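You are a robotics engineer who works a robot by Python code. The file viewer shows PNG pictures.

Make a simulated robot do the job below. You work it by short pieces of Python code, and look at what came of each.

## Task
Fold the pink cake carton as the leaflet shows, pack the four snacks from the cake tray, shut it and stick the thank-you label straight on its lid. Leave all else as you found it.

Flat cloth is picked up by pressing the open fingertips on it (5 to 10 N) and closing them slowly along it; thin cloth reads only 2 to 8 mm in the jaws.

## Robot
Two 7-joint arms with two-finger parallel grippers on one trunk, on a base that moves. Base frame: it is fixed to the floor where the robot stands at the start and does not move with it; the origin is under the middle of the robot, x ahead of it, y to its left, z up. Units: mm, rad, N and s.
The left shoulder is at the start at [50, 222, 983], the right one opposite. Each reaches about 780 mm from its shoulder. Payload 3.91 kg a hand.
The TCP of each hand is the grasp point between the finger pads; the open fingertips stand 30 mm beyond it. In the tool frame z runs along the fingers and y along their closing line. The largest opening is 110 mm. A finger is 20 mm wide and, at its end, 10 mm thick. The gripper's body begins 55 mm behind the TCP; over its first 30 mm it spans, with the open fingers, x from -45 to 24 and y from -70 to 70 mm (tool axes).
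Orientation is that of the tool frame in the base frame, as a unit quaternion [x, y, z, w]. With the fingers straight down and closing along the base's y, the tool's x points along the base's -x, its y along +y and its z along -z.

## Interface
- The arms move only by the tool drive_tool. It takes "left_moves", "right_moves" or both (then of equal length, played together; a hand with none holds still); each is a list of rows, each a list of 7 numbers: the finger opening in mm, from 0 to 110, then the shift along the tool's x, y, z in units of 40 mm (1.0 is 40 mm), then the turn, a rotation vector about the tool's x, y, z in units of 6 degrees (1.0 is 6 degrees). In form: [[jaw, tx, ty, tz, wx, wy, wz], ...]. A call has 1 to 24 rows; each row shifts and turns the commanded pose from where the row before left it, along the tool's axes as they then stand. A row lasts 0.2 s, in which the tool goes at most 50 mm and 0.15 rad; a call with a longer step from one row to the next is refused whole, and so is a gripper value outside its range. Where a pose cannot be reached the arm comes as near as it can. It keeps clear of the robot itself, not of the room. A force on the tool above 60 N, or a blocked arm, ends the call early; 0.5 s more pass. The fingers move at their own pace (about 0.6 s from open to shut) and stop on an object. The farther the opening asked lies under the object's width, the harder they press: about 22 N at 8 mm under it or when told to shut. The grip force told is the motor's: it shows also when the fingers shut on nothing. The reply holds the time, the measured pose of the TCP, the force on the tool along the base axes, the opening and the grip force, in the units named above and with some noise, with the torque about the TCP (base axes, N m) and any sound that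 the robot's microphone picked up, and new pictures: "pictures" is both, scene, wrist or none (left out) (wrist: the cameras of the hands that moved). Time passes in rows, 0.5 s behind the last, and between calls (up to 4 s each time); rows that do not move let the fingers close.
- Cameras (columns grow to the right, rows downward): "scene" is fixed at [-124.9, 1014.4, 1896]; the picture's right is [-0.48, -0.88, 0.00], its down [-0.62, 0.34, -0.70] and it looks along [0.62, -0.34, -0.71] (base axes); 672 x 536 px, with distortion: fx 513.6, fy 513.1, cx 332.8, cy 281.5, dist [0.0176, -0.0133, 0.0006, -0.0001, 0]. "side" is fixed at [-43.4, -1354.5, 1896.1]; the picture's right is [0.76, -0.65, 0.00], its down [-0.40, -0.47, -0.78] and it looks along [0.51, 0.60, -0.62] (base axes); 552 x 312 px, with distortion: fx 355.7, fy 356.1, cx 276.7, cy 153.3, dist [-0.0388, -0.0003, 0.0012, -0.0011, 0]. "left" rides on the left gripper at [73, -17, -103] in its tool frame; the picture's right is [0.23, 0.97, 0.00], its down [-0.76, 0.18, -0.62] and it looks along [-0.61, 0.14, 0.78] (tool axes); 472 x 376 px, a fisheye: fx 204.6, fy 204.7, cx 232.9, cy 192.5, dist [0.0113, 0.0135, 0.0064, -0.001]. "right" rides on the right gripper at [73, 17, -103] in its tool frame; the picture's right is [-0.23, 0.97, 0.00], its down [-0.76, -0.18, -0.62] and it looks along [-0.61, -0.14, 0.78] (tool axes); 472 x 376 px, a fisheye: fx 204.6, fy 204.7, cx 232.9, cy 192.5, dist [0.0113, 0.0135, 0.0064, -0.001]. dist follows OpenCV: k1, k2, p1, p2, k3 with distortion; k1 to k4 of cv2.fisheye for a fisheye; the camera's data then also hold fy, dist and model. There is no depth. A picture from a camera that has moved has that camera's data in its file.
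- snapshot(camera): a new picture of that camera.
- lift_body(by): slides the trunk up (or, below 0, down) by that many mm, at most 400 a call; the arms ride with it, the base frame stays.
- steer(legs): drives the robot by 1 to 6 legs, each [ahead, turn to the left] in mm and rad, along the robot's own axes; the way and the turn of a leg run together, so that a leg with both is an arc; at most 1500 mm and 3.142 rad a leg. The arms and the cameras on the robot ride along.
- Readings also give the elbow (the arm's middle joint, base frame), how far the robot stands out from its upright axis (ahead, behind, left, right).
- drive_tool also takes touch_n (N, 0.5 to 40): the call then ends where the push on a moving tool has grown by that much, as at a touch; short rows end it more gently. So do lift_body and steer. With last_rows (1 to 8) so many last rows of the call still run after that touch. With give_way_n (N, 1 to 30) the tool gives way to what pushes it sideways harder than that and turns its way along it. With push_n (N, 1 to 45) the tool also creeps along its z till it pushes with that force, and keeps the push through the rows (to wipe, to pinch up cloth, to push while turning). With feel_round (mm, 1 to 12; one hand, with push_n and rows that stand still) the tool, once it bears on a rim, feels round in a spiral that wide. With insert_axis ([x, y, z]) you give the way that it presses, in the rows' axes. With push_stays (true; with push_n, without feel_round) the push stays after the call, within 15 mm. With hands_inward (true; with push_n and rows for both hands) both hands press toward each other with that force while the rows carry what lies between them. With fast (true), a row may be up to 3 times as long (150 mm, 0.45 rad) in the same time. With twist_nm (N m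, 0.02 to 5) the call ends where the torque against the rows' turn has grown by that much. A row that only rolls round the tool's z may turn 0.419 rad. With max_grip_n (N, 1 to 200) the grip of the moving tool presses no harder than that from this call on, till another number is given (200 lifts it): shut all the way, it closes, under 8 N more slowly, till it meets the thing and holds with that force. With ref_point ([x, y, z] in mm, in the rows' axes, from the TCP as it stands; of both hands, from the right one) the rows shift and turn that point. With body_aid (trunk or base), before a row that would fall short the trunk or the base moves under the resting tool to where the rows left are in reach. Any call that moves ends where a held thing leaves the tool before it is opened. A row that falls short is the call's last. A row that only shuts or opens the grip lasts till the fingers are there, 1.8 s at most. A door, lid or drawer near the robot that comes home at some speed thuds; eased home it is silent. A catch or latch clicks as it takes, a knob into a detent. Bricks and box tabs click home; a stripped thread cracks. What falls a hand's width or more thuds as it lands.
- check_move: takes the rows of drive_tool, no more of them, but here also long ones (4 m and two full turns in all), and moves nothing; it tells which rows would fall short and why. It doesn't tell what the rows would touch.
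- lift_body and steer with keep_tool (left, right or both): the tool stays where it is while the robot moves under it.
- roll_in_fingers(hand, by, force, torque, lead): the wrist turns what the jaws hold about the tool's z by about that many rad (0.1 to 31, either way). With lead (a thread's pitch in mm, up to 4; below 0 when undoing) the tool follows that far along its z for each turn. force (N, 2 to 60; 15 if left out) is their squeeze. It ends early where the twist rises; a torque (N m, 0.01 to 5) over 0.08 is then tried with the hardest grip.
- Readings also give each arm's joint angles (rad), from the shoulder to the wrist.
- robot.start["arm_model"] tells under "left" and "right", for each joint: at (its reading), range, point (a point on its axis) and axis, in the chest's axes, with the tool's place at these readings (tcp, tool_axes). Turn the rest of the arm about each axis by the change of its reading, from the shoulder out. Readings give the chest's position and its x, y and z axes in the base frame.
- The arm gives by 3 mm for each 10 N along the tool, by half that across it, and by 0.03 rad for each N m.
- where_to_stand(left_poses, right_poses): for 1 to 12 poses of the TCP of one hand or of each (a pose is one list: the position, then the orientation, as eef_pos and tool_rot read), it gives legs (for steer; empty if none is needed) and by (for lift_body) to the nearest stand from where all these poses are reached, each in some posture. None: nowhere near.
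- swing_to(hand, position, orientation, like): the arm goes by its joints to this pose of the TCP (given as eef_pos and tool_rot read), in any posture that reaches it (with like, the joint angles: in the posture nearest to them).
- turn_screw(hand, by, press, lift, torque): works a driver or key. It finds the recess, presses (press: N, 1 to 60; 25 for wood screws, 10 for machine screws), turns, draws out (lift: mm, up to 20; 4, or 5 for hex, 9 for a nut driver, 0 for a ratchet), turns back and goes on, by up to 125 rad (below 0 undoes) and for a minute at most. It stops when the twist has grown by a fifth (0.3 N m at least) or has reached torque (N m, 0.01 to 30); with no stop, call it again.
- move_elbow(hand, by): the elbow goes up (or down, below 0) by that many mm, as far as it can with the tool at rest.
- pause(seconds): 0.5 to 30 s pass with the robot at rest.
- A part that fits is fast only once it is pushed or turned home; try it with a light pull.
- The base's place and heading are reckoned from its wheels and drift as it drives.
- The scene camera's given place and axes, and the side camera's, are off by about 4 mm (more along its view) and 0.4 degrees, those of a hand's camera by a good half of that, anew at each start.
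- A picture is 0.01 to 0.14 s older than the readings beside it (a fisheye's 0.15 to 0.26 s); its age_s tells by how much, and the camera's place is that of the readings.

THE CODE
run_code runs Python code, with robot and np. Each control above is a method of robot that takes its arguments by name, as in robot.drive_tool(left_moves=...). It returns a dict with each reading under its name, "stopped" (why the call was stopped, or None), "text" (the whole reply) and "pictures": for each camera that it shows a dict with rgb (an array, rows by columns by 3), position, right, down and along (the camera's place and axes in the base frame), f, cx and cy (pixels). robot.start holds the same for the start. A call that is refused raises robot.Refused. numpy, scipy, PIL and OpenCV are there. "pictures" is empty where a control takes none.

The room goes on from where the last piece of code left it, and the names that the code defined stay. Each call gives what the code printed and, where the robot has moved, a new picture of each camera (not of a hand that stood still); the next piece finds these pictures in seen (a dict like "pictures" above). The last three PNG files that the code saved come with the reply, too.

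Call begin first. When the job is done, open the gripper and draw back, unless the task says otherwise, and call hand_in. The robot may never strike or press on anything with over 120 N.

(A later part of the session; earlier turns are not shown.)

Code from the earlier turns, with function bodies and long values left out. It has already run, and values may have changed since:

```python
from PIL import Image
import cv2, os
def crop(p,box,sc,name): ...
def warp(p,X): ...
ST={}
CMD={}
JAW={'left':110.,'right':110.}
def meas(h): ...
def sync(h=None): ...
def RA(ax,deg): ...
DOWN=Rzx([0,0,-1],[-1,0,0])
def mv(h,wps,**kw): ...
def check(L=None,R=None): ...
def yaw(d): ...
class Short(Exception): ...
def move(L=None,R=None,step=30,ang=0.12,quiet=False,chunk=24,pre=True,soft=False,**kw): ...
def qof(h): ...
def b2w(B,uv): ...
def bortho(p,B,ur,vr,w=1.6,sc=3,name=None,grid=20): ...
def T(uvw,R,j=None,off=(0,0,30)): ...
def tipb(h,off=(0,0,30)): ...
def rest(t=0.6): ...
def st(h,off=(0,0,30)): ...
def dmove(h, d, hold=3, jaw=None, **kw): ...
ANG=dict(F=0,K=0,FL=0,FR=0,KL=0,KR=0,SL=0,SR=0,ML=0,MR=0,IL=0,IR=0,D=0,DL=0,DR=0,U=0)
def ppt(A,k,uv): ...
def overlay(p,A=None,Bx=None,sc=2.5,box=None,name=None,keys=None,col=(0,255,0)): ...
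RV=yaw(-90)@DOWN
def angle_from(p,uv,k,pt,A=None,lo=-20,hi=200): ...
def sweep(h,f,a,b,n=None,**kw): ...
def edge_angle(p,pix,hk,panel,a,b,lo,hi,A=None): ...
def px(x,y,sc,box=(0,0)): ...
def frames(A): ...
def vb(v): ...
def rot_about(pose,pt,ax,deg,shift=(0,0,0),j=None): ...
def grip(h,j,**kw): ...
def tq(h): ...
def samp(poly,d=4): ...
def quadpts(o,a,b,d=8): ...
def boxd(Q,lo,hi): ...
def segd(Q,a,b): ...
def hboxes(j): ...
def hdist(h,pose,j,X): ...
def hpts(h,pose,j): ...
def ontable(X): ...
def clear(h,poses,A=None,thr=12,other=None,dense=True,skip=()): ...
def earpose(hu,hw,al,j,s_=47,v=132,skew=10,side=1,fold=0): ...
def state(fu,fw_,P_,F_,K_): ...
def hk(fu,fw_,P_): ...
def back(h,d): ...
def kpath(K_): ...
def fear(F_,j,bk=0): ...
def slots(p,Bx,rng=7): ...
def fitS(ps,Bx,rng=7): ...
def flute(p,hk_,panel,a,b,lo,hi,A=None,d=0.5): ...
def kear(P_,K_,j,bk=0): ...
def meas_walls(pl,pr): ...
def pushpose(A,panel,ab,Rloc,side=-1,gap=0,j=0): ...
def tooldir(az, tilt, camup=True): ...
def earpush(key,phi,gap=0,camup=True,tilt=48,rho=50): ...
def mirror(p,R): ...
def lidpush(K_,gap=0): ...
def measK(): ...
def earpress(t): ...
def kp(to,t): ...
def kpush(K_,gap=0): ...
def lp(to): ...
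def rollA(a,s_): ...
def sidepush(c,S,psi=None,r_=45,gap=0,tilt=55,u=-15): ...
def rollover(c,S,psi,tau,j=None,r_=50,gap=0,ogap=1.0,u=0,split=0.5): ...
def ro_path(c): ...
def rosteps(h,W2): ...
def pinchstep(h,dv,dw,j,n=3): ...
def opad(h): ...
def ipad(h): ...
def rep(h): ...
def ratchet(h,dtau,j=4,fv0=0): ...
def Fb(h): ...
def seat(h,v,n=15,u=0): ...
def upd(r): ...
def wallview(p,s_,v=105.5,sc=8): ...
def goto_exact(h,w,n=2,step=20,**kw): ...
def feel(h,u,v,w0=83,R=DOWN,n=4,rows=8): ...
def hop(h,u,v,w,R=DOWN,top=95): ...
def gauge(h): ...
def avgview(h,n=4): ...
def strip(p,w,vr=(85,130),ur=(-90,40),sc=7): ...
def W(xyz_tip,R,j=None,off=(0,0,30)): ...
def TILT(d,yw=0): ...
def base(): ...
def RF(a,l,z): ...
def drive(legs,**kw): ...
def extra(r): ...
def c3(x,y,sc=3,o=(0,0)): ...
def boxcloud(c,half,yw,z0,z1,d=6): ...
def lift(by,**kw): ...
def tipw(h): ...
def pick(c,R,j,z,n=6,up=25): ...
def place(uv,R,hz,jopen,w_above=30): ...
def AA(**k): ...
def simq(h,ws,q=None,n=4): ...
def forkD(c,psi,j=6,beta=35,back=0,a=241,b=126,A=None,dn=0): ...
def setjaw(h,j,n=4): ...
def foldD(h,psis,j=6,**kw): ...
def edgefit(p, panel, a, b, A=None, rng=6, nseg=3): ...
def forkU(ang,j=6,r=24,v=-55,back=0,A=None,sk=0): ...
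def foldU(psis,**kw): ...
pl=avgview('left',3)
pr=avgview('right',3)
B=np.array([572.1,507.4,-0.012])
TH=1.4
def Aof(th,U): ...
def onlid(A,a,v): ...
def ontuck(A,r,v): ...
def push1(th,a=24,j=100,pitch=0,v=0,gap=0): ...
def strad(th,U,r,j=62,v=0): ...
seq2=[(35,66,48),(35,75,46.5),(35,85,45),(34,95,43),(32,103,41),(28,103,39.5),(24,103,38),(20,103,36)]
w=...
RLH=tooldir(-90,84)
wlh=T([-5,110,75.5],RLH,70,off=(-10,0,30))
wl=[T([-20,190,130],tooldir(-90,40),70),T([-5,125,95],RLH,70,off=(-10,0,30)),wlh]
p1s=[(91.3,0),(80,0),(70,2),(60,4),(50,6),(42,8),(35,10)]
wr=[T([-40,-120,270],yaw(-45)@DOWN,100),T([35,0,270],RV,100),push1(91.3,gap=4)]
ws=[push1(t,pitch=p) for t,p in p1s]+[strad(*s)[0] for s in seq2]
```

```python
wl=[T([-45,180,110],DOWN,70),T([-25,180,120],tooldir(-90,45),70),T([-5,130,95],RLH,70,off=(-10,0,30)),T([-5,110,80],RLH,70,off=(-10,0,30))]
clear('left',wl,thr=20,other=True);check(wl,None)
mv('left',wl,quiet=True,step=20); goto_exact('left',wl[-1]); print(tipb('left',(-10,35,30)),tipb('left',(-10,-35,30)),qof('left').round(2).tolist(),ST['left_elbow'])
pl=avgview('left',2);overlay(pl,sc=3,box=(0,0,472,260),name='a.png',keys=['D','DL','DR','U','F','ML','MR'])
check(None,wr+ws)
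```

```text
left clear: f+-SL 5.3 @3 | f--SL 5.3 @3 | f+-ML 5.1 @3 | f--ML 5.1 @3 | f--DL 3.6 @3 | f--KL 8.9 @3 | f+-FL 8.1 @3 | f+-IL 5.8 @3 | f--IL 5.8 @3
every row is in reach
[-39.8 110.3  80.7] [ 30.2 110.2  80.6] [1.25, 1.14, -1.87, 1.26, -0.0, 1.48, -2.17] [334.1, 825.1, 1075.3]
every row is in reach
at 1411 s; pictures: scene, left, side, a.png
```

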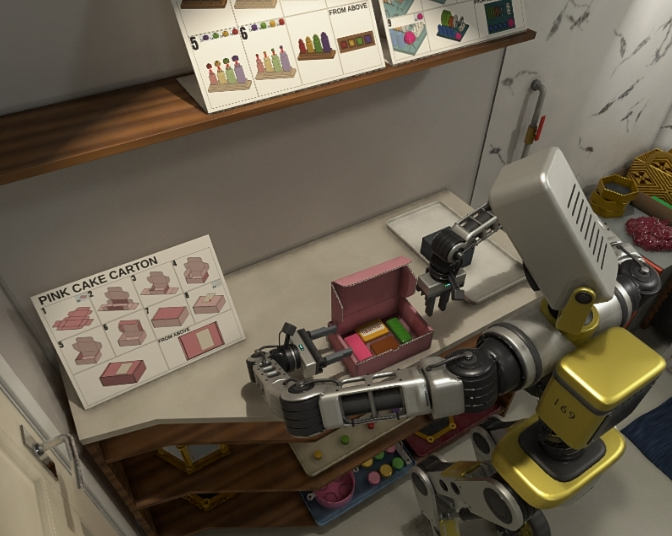

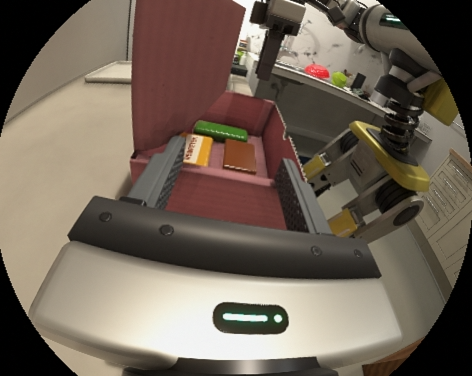

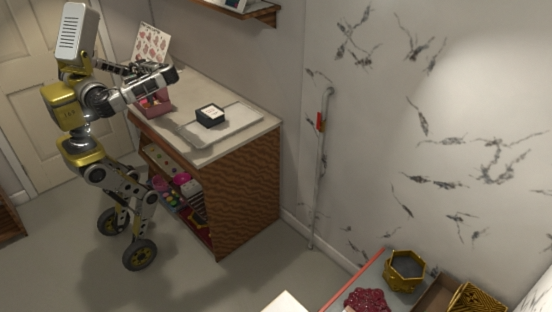

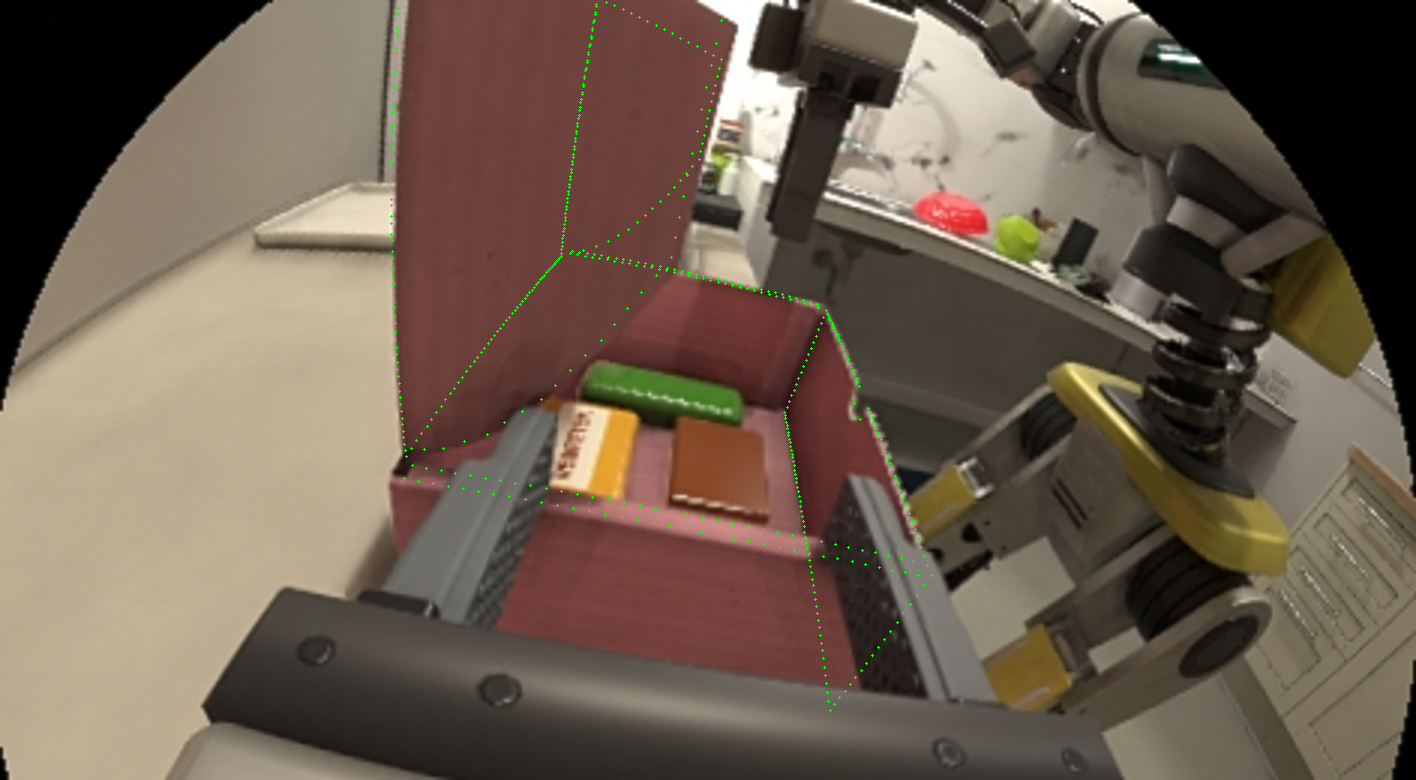

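```python
def pressax(h,n,d=(0,0,-1),rows=10,stay=True):
    ax=(CMD[h][1].T@vb(list(d))).tolist()
    r=upd(robot.drive_tool(**{h+'_moves':[[JAW[h],0,0,0,0,0,0]]*rows},push_n=n,push_stays=stay,insert_axis=ax)); sync(h); print(extra(r),r['stopped']); st(h); return r
mv('left',[T([-5,110,72],RLH,70,off=(-10,0,30))],step=1,touch_n=2.5,soft=True,quiet=True); rest(0.5)
print(tipb('left',(-10,35,30)),tipb('left',(-10,-35,30)),Fb('left'))
pressax('left',12)
print(tipb('left',(-10,35,30)),tipb('left',(-10,-35,30)),tipb('left',(10,0,30)))
mv('right',wr[:2],quiet=True); mv('right',wr[2:],quiet=True,step=12); goto_exact('right',wr[2]); print(tipb('right',(0,50,30)),Fb('right'),Fb('left'))
```

```text
[-39.  107.9  76.3] [ 31.  107.8  76.2] [-0.2  0.4  0.5]
[] None
l tip [ -3.9 107.7  85.4] F [ 0.   0.7 11.1] open 70.3 grip 0.1
[-38.9 108.5  75.4] [ 31.1 108.7  75.5] [ -3.9 106.8  95.4]
[ 84.6   0.7 193.6] [-0.3  0.1  0.3] [-0.8  1.  12. ]
at 1425 s; pictures: scene, right, left, side
```

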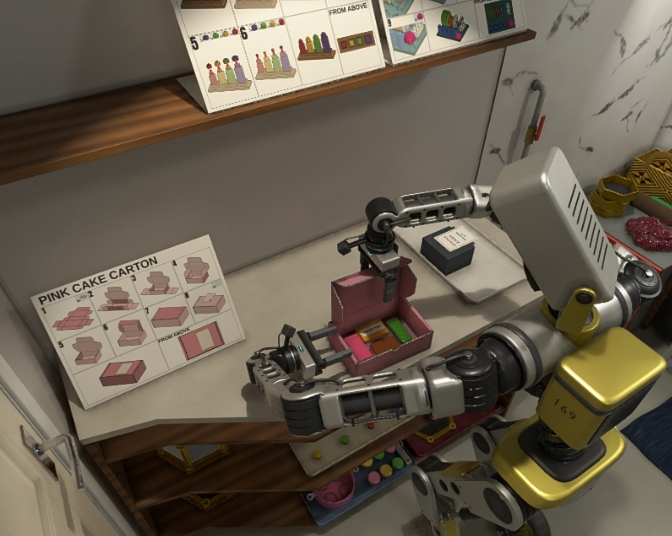

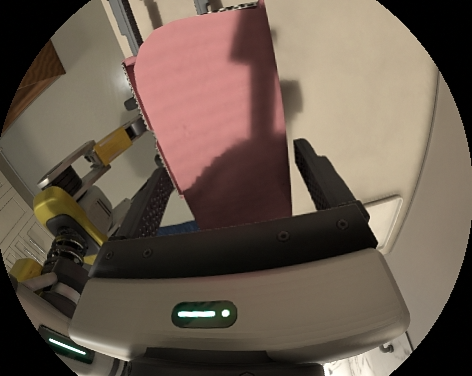

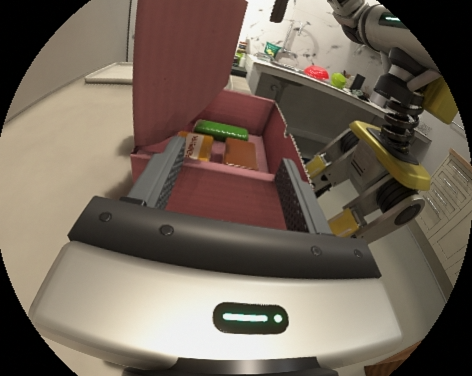

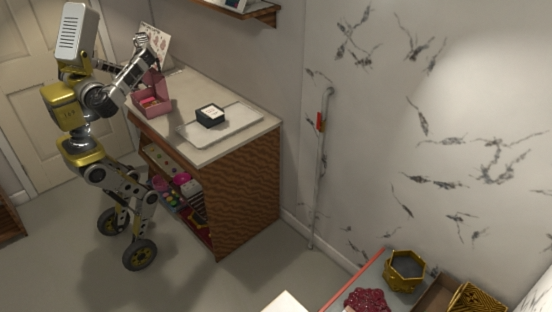

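```python
dmove('left',[0,0,6],hold=0); rest(0.5); sync('left')
goto_exact('left',T([-5,111.5,78.5],RLH,70,off=(-10,0,30)),n=3)
print(tipb('left',(-10,0,30)))
pressax('left',12,rows=14)
print(tipb('left',(-10,35,30)),tipb('left',(-10,-35,30)),tipb('left',(10,0,30)))
```

```text
[ -3.9 110.7  79.1]
[] None
l tip [ -5.3 110.5  84.5] F [-1.1  2.6 10.3] open 70.2 grip 0.1
[-40.4 111.5  74.6] [ 29.6 111.3  74.6] [ -5.3 109.6  94.5]
at 1433 s; pictures: scene, side
```

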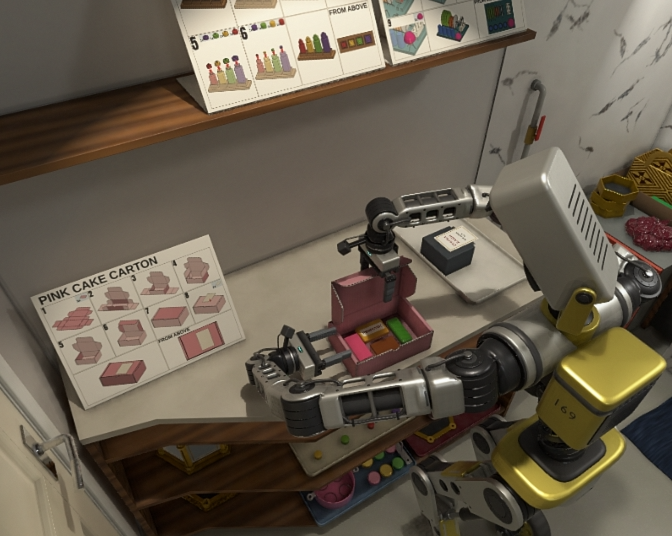

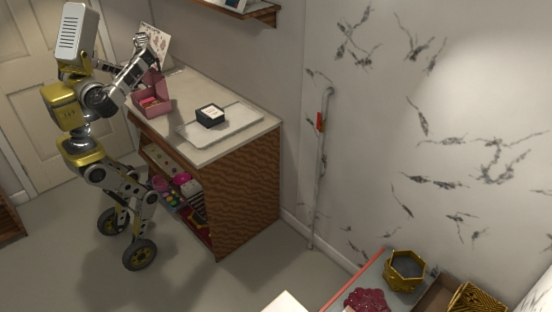

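```python
def pit(th): return float(np.interp(th,[35,80],[10,0]))
def phase1(ths,lim=4.5):
    for t in ths:
        r=mv('right',[push1(x,pitch=pit(x)) for x in t],step=8,quiet=True,soft=True,touch_n=5); rest(0.5)
        w=push1(t[-1],pitch=pit(t[-1]))
        print(t[-1],'err',(meas('right')[0]-w[0]).round(1),'FR',Fb('right'),'FL',Fb('left'),tipb('left',(-10,0,30)),r['stopped'] and r['stopped'][:70])
        if r['stopped'] or np.linalg.norm(Fb('right'))>lim: raise Short('force')
phase1([(88,85,82),(78,74),(70,66),(63,60),(57,54),(51,48)])
ANG['D']=180-ANG['K']-48
pl=avgview('left',2);overlay(pl,sc=3,box=(0,0,472,260),name='a.png',keys=['D','DL','DR','U','F','ML','MR'])
```

```text
82 err [ 0.1 -0.5  1.3] FR [0.6 0.2 0.7] FL [-1.5  3.3 13. ] [ -5.3 111.3  74.6] None
74 err [ 2.9 -0.3  0.4] FR [1.6 0.5 0.1] FL [-1.8  2.7 12.8] [ -5.3 111.4  74.5] None
66 err [ 0.6 -1.2  2.3] FR [ 2.2 -0.4  0.4] FL [-1.3  3.  12.6] [ -5.3 111.4  74.5] None
60 err [ 0.1 -1.1  2.2] FR [1.9 0.2 1.3] FL [-1.1  2.9 12.1] [ -5.3 111.3  74.5] None
54 err [ 0.1 -1.   1.2] FR [1.7 0.7 1.4] FL [-1.2  2.7 12.7] [ -5.3 111.3  74.5] None
48 err [ 1.9 -1.4  0.7] FR [1.8 0.6 0.8] FL [-1.5  2.3 12.3] [ -5.3 111.3  74.5] None
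at 1443 s; pictures: scene, right, side, a.png
```

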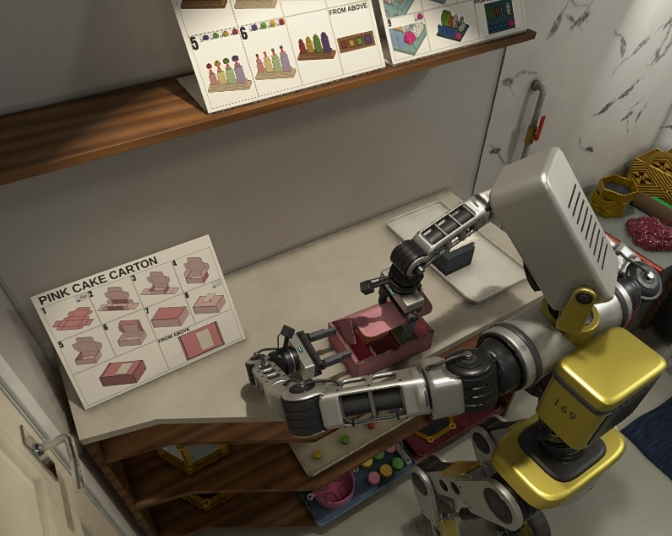

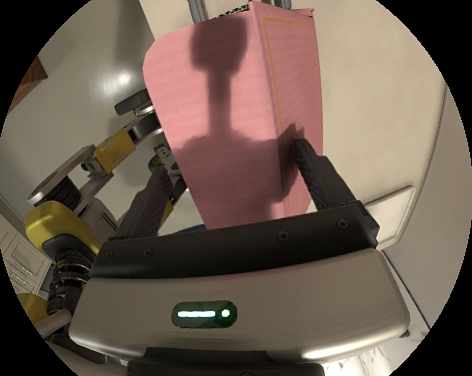

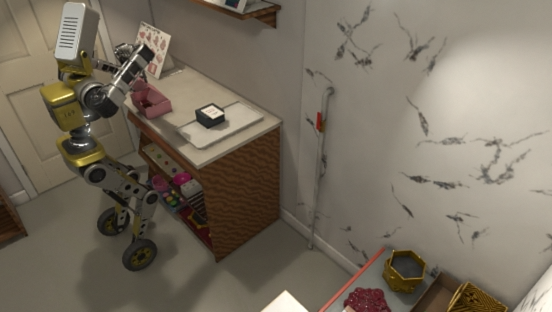

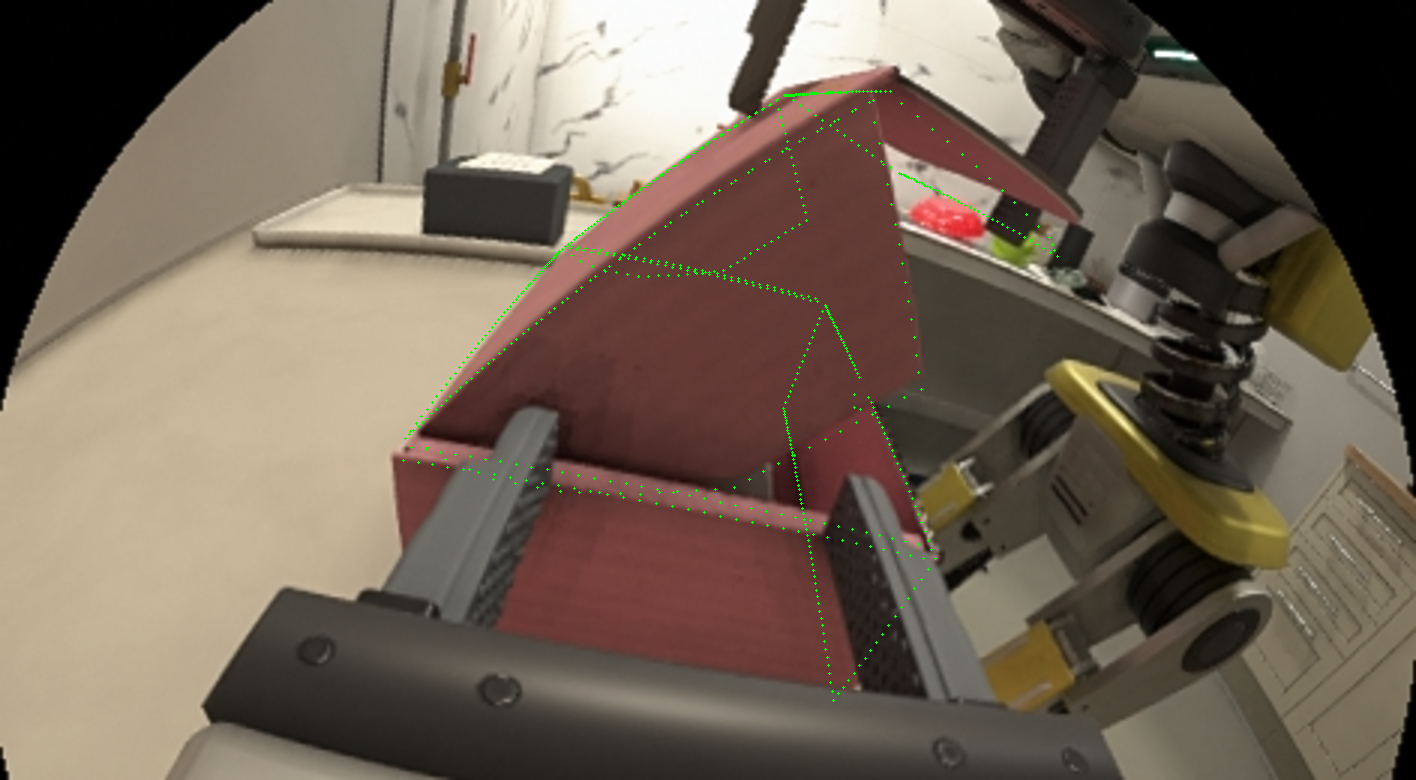

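```python
phase1([(46,44),(42,40),(37.5,35)])
ANG['D']=180-ANG['K']-35
pl=avgview('left',2);overlay(pl,sc=3,box=(0,0,472,260),name='a.png',keys=['D','DL','U','F','ML'])
def sideview(p,v,name,ur=(-120,100),wr_=(20,200),sc=5,A=None):
    us=np.arange(ur[1],ur[0],-1/sc);ws_=np.arange(wr_[1],wr_[0],-1/sc)
    g=np.stack(np.broadcast_arrays(us[None,:],v+0*ws_[:,None],ws_[:,None]),-1);im=warp(p,b2w(B,g)).copy()
    for u in range(int(np.ceil(ur[0]/10))*10,ur[1],10):
        cv2.putText(im,str(u),(int((ur[1]-u)*sc)-10,12),0,0.4,(0,0,255),1)
        for w in range(int(np.ceil(wr_[0]/10))*10,wr_[1],10): cv2.drawMarker(im,(int((ur[1]-u)*sc),int((wr_[1]-w)*sc)),(0,0,255),cv2.MARKER_CROSS,4,1)
    for w in range(int(np.ceil(wr_[0]/10))*10,wr_[1],10): cv2.putText(im,str(w),(0,int((wr_[1]-w)*sc)+4),0,0.4,(0,0,255),1)
    if A:
        for k,a in (('D',147),('D',292),('U',358),('F',-146.5)):
            X=ppt(A,k,(a,0));cv2.circle(im,(int((ur[1]-X[0])*sc),int((wr_[1]-X[2])*sc)),4,(0,255,0),1)
    Image.fromarray(im).save(name)
sideview(pl,97,'b.png',A=ANG)
crop(robot.snapshot(camera='side')['pictures']['side'],(110,55,200,135),10,'c.png')
```

```text
44 err [ 1.  -1.1  0.8] FR [1.5 0.1 1.3] FL [-1.3  2.9 12.1] [ -5.3 111.3  74.5] None
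40 err [ 0.6 -0.8  1.7] FR [ 1.2 -0.6  1.1] FL [-0.6  2.8 12.6] [ -5.3 111.3  74.5] None
35 err [ 1.4 -1.8  1. ] FR [1.1 0.2 1. ] FL [-1.2  2.5 12.5] [ -5.3 111.2  74.5] None
at 1448 s; pictures: scene, right, side, a.png, b.png, c.png
```

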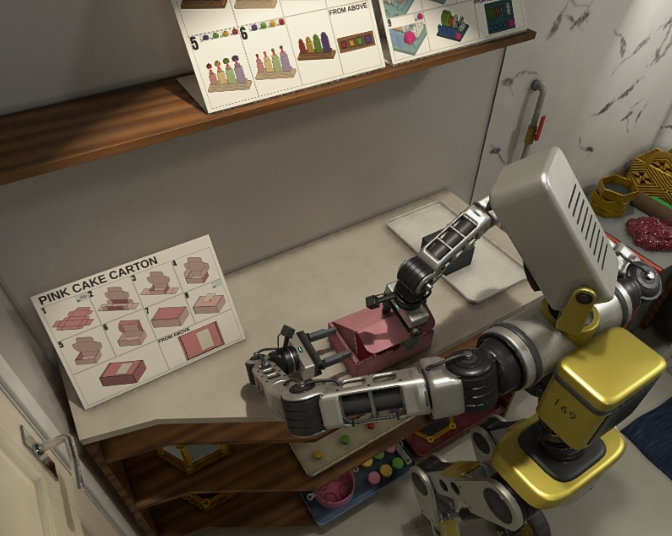

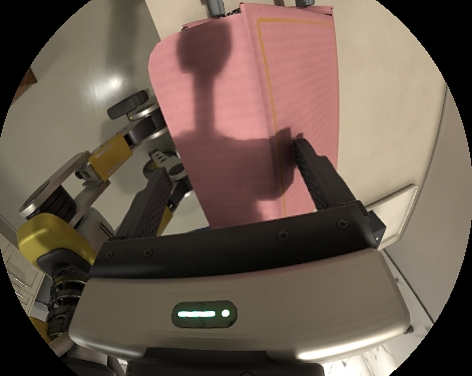

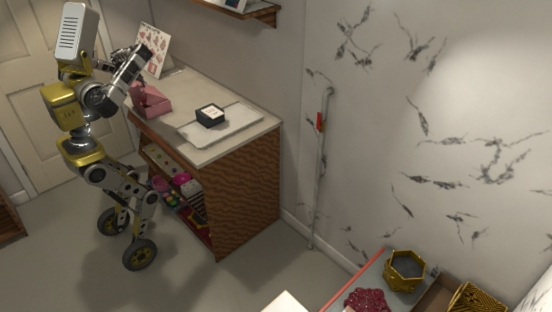

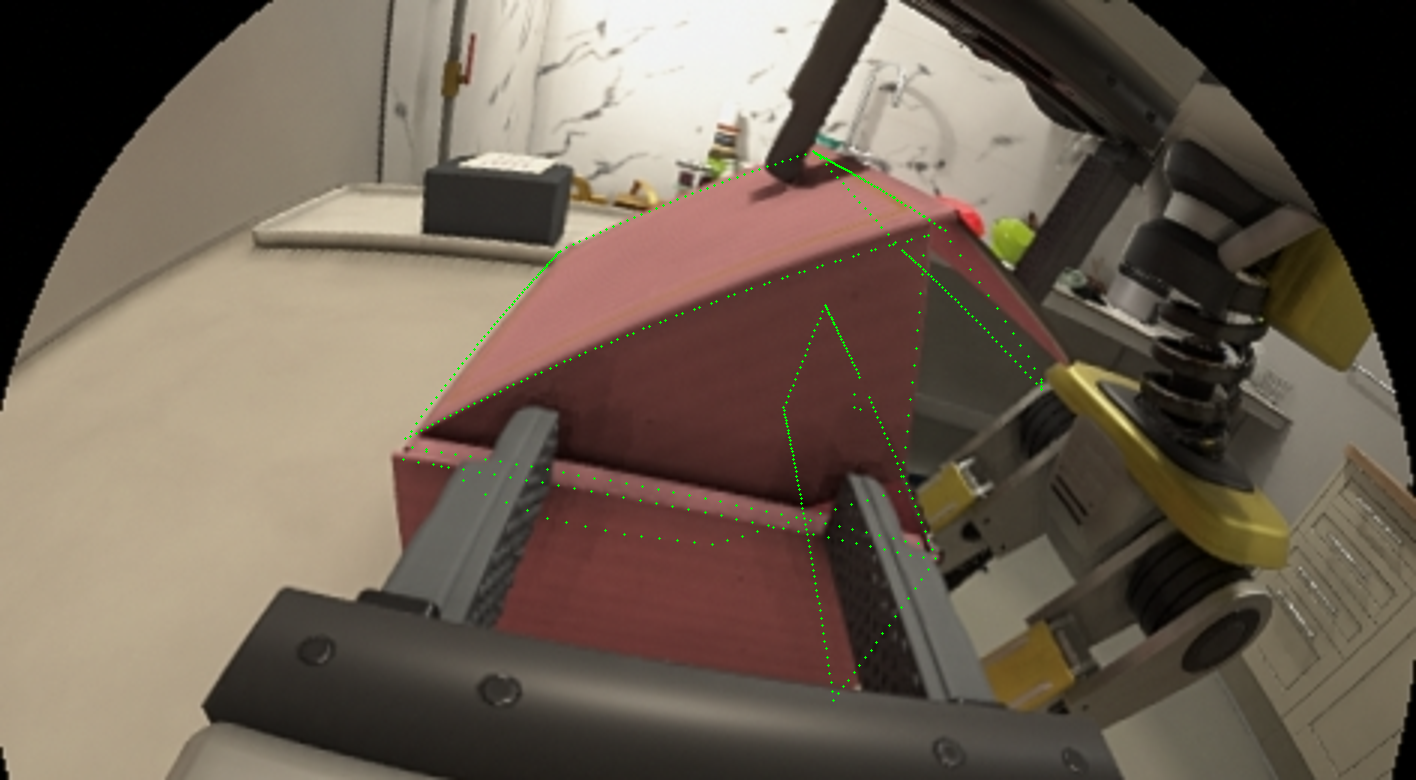

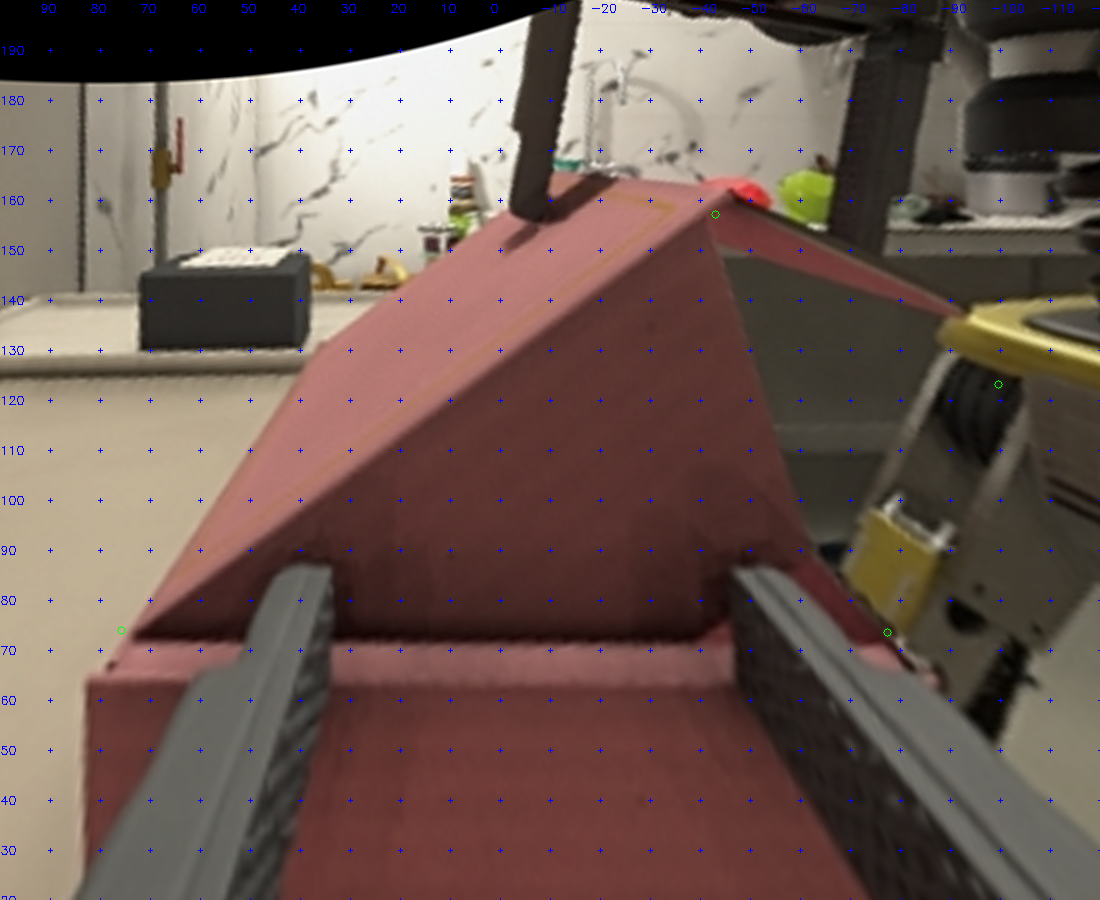

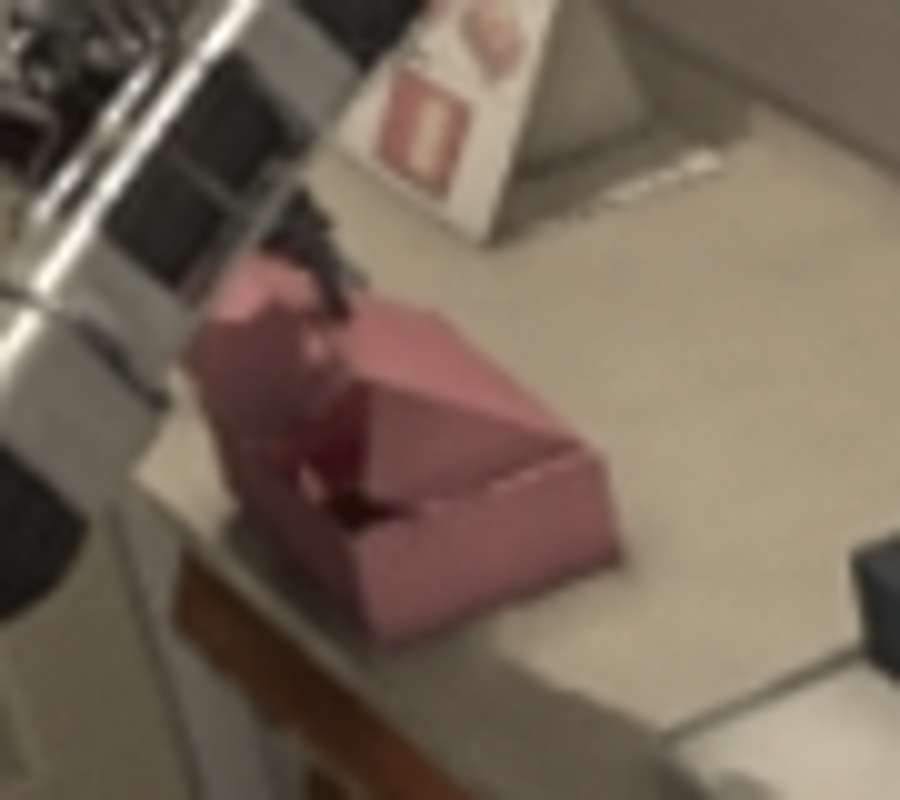

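```python
ANG['K']=90.8;TH=0.6;ANG['U']=64
for j in (90,80,70):
    mv('right',[push1(35.5,a=23,j=j,pitch=10.5),(None,None)],quiet=True,soft=True)
def phase2(seq,lim=9):
    for s in seq:
        w=strad(*s)[0]
        for k in range(3):
            r=mv('right',[w],step=3,ang=0.03,quiet=True,soft=True)
            if not r['stopped']: break
            print(r['stopped'][:80])
        rest(0.5)
        print(s,'err',(meas('right')[0]-w[0]).round(1),'FR',Fb('right'),'open',ST['right_opening'],ST['right_grip_force'],'FL',Fb('left'),tipb('left',(-10,0,30)))
        if np.linalg.norm(Fb('right'))>lim: raise Short('force')
    ANG['D']=180-ANG['K']-s[0];ANG['U']=s[1]
phase2([(35.5,64,48),(35.5,75,46.5),(35,85,45),(34,95,43)])
pl=avgview('left',2);sideview(pl,97,'b.png',A=ANG)
```

```text
(35.5, 64, 48) err [ 0.2 -1.3 -1. ] FR [-0.4  0.9  0.9] open 62.4 0.1 FL [-0.7  2.4 12.4] [ -5.2 111.2  74.5]
(35.5, 75, 46.5) err [ 1.2 -0.5  0.9] FR [-1.5 -0.9  1.5] open 62.5 0.4 FL [-0.4  2.3 12. ] [ -5.2 111.2  74.6]
(35, 85, 45) err [ 0.  -0.8  1.5] FR [-2.3  0.7  1.7] open 62.9 1.8 FL [-0.6  2.3 12. ] [ -5.2 111.2  74.6]
(34, 95, 43) err [-0.3 -0.   1.8] FR [-2.7 -0.2  1.6] open 62.7 1.3 FL [-0.6  2.1 12.2] [ -5.1 111.1  74.6]
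at 1456 s; pictures: scene, right, side, b.png
```

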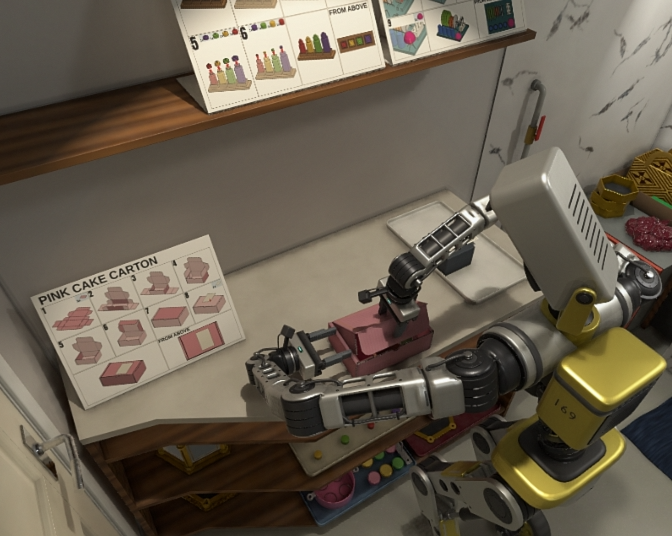

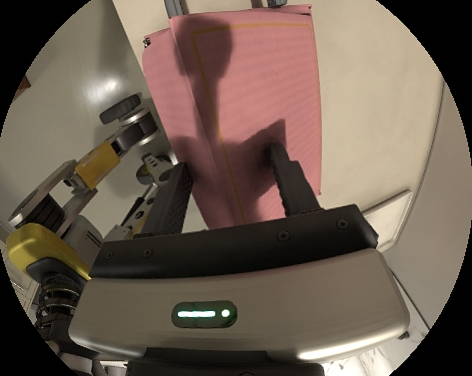

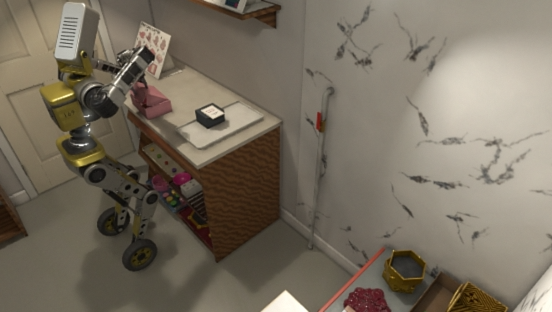

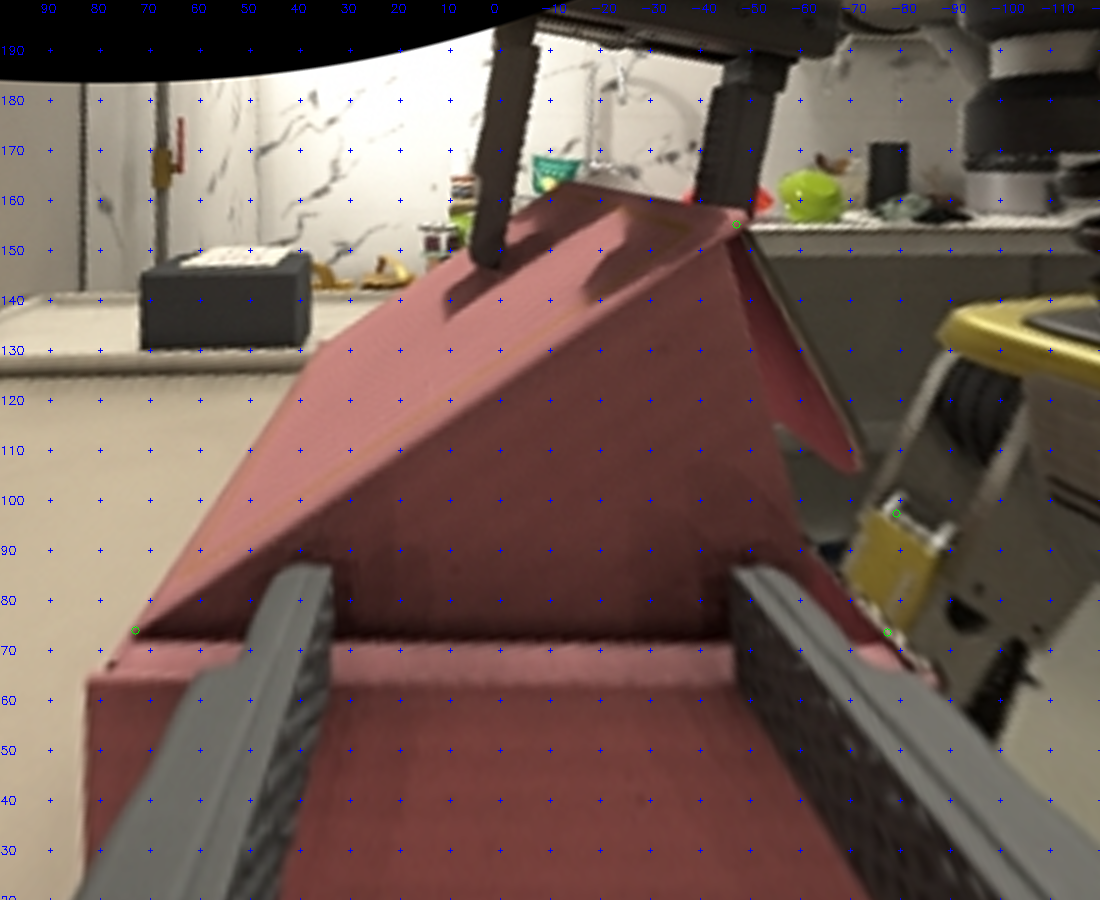

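```python
phase2([(33,100,42),(31,104,41),(28,104,40)])
pl=avgview('left',2);sideview(pl,80,'b.png',A=ANG)
pr=avgview('right',2);overlay(pr,sc=3,box=(0,0,472,260),name='a.png',keys=['D','U','F'])
```

```text
(33, 100, 42) err [ 0.5 -1.8  1.6] FR [-2.7  0.2  2. ] open 62.7 1.5 FL [-0.   2.1 11.8] [ -5.1 111.1  74.6]
(31, 104, 41) err [ 0.3 -0.7  2.9] FR [-3.7 -0.2  3.4] open 63.0 2.2 FL [ 0.2  2.8 11.9] [ -5.1 111.1  74.6]
(28, 104, 40) err [ 0.3 -0.1  2.5] FR [-2.3  0.8  3. ] open 63.2 2.5 FL [-0.2  2.1 12.2] [ -5.1 111.1  74.6]
at 1461 s; pictures: scene, right, side, b.png, a.png
```

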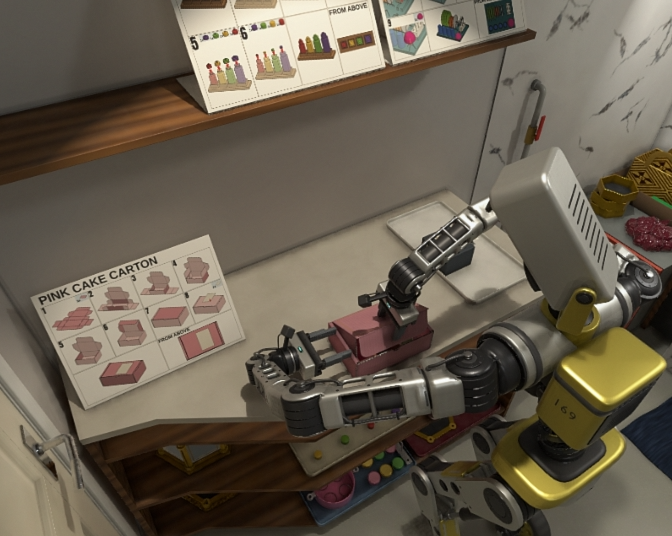

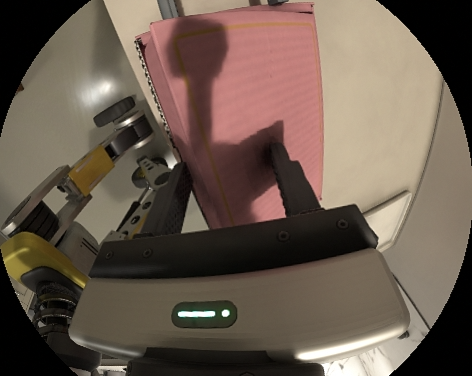

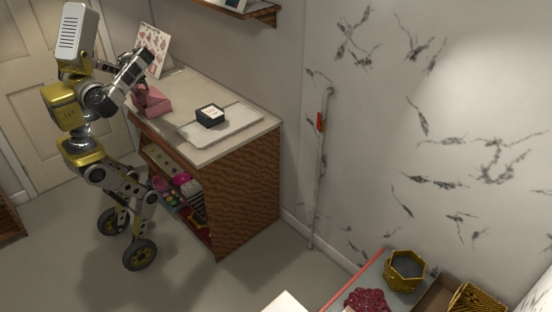

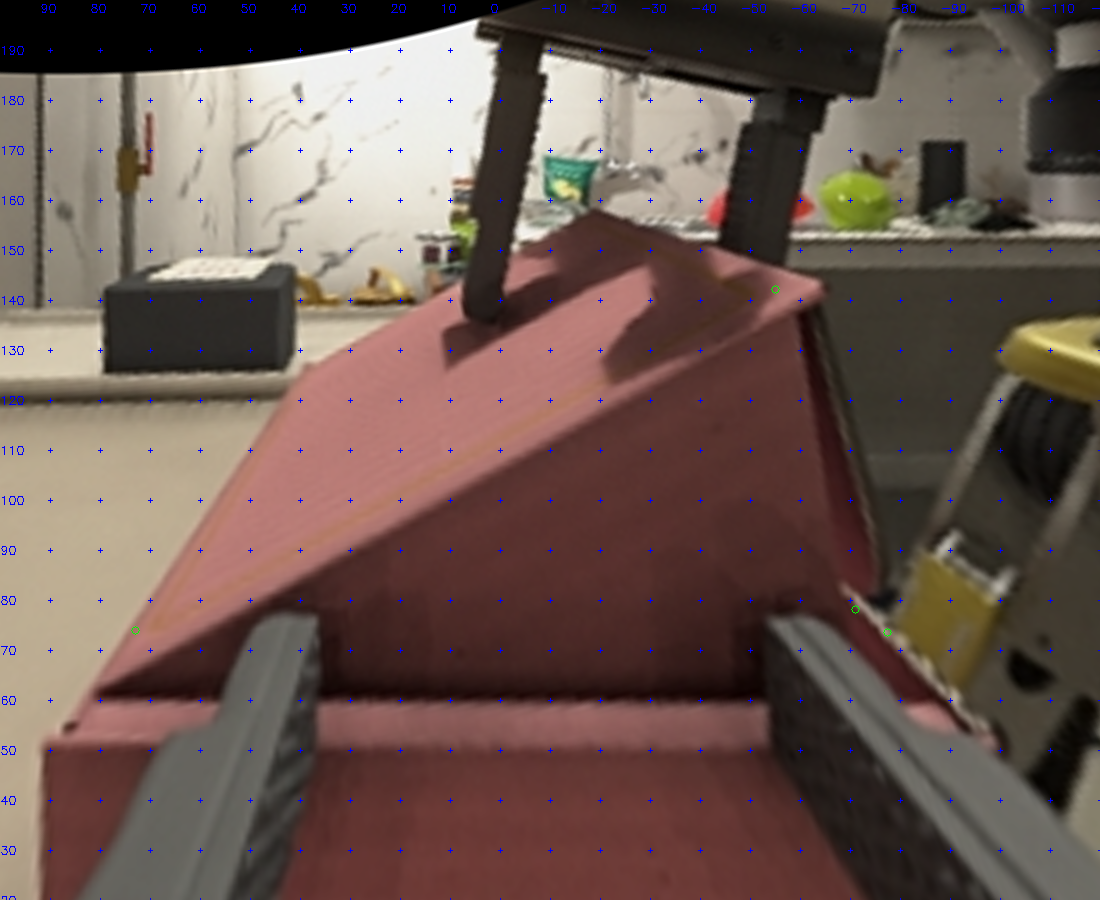

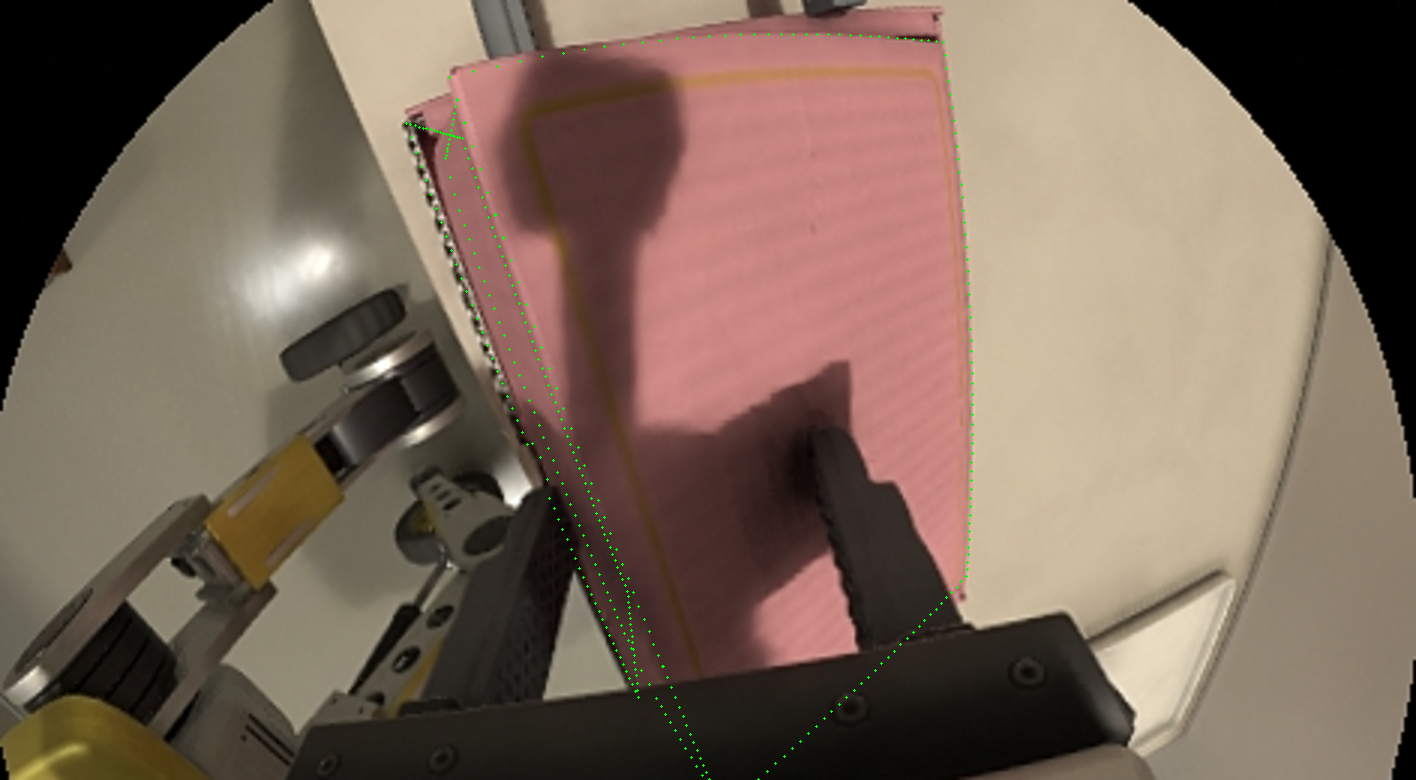

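```python
phase2([(28,107.5,39.5),(26,107.5,39),(24,107,38)],lim=8)
pl=avgview('left',2);sideview(pl,80,'b.png',A=ANG)
pr=avgview('right',2);crop(pr,(100,0,340,260),4,'a.png')
```

```text
(28, 107.5, 39.5) err [-1.5 -0.9  2.5] FR [-3.4  0.3  3.5] open 62.7 2.0 FL [ 0.1  2.  11.6] [ -5.1 111.   74.6]
(26, 107.5, 39) err [-1.  -1.   2.3] FR [-3.6 -1.3  3.7] open 62.8 1.3 FL [ 0.7  2.6 12.1] [ -5.1 111.   74.6]
(24, 107, 38) err [ 0.3 -0.2  3.3] FR [-3.5 -1.1  2.5] open 63.1 1.9 FL [-0.1  1.9 11.4] [ -5.1 111.   74.6]
at 1466 s; pictures: scene, right, side, b.png, a.png
```

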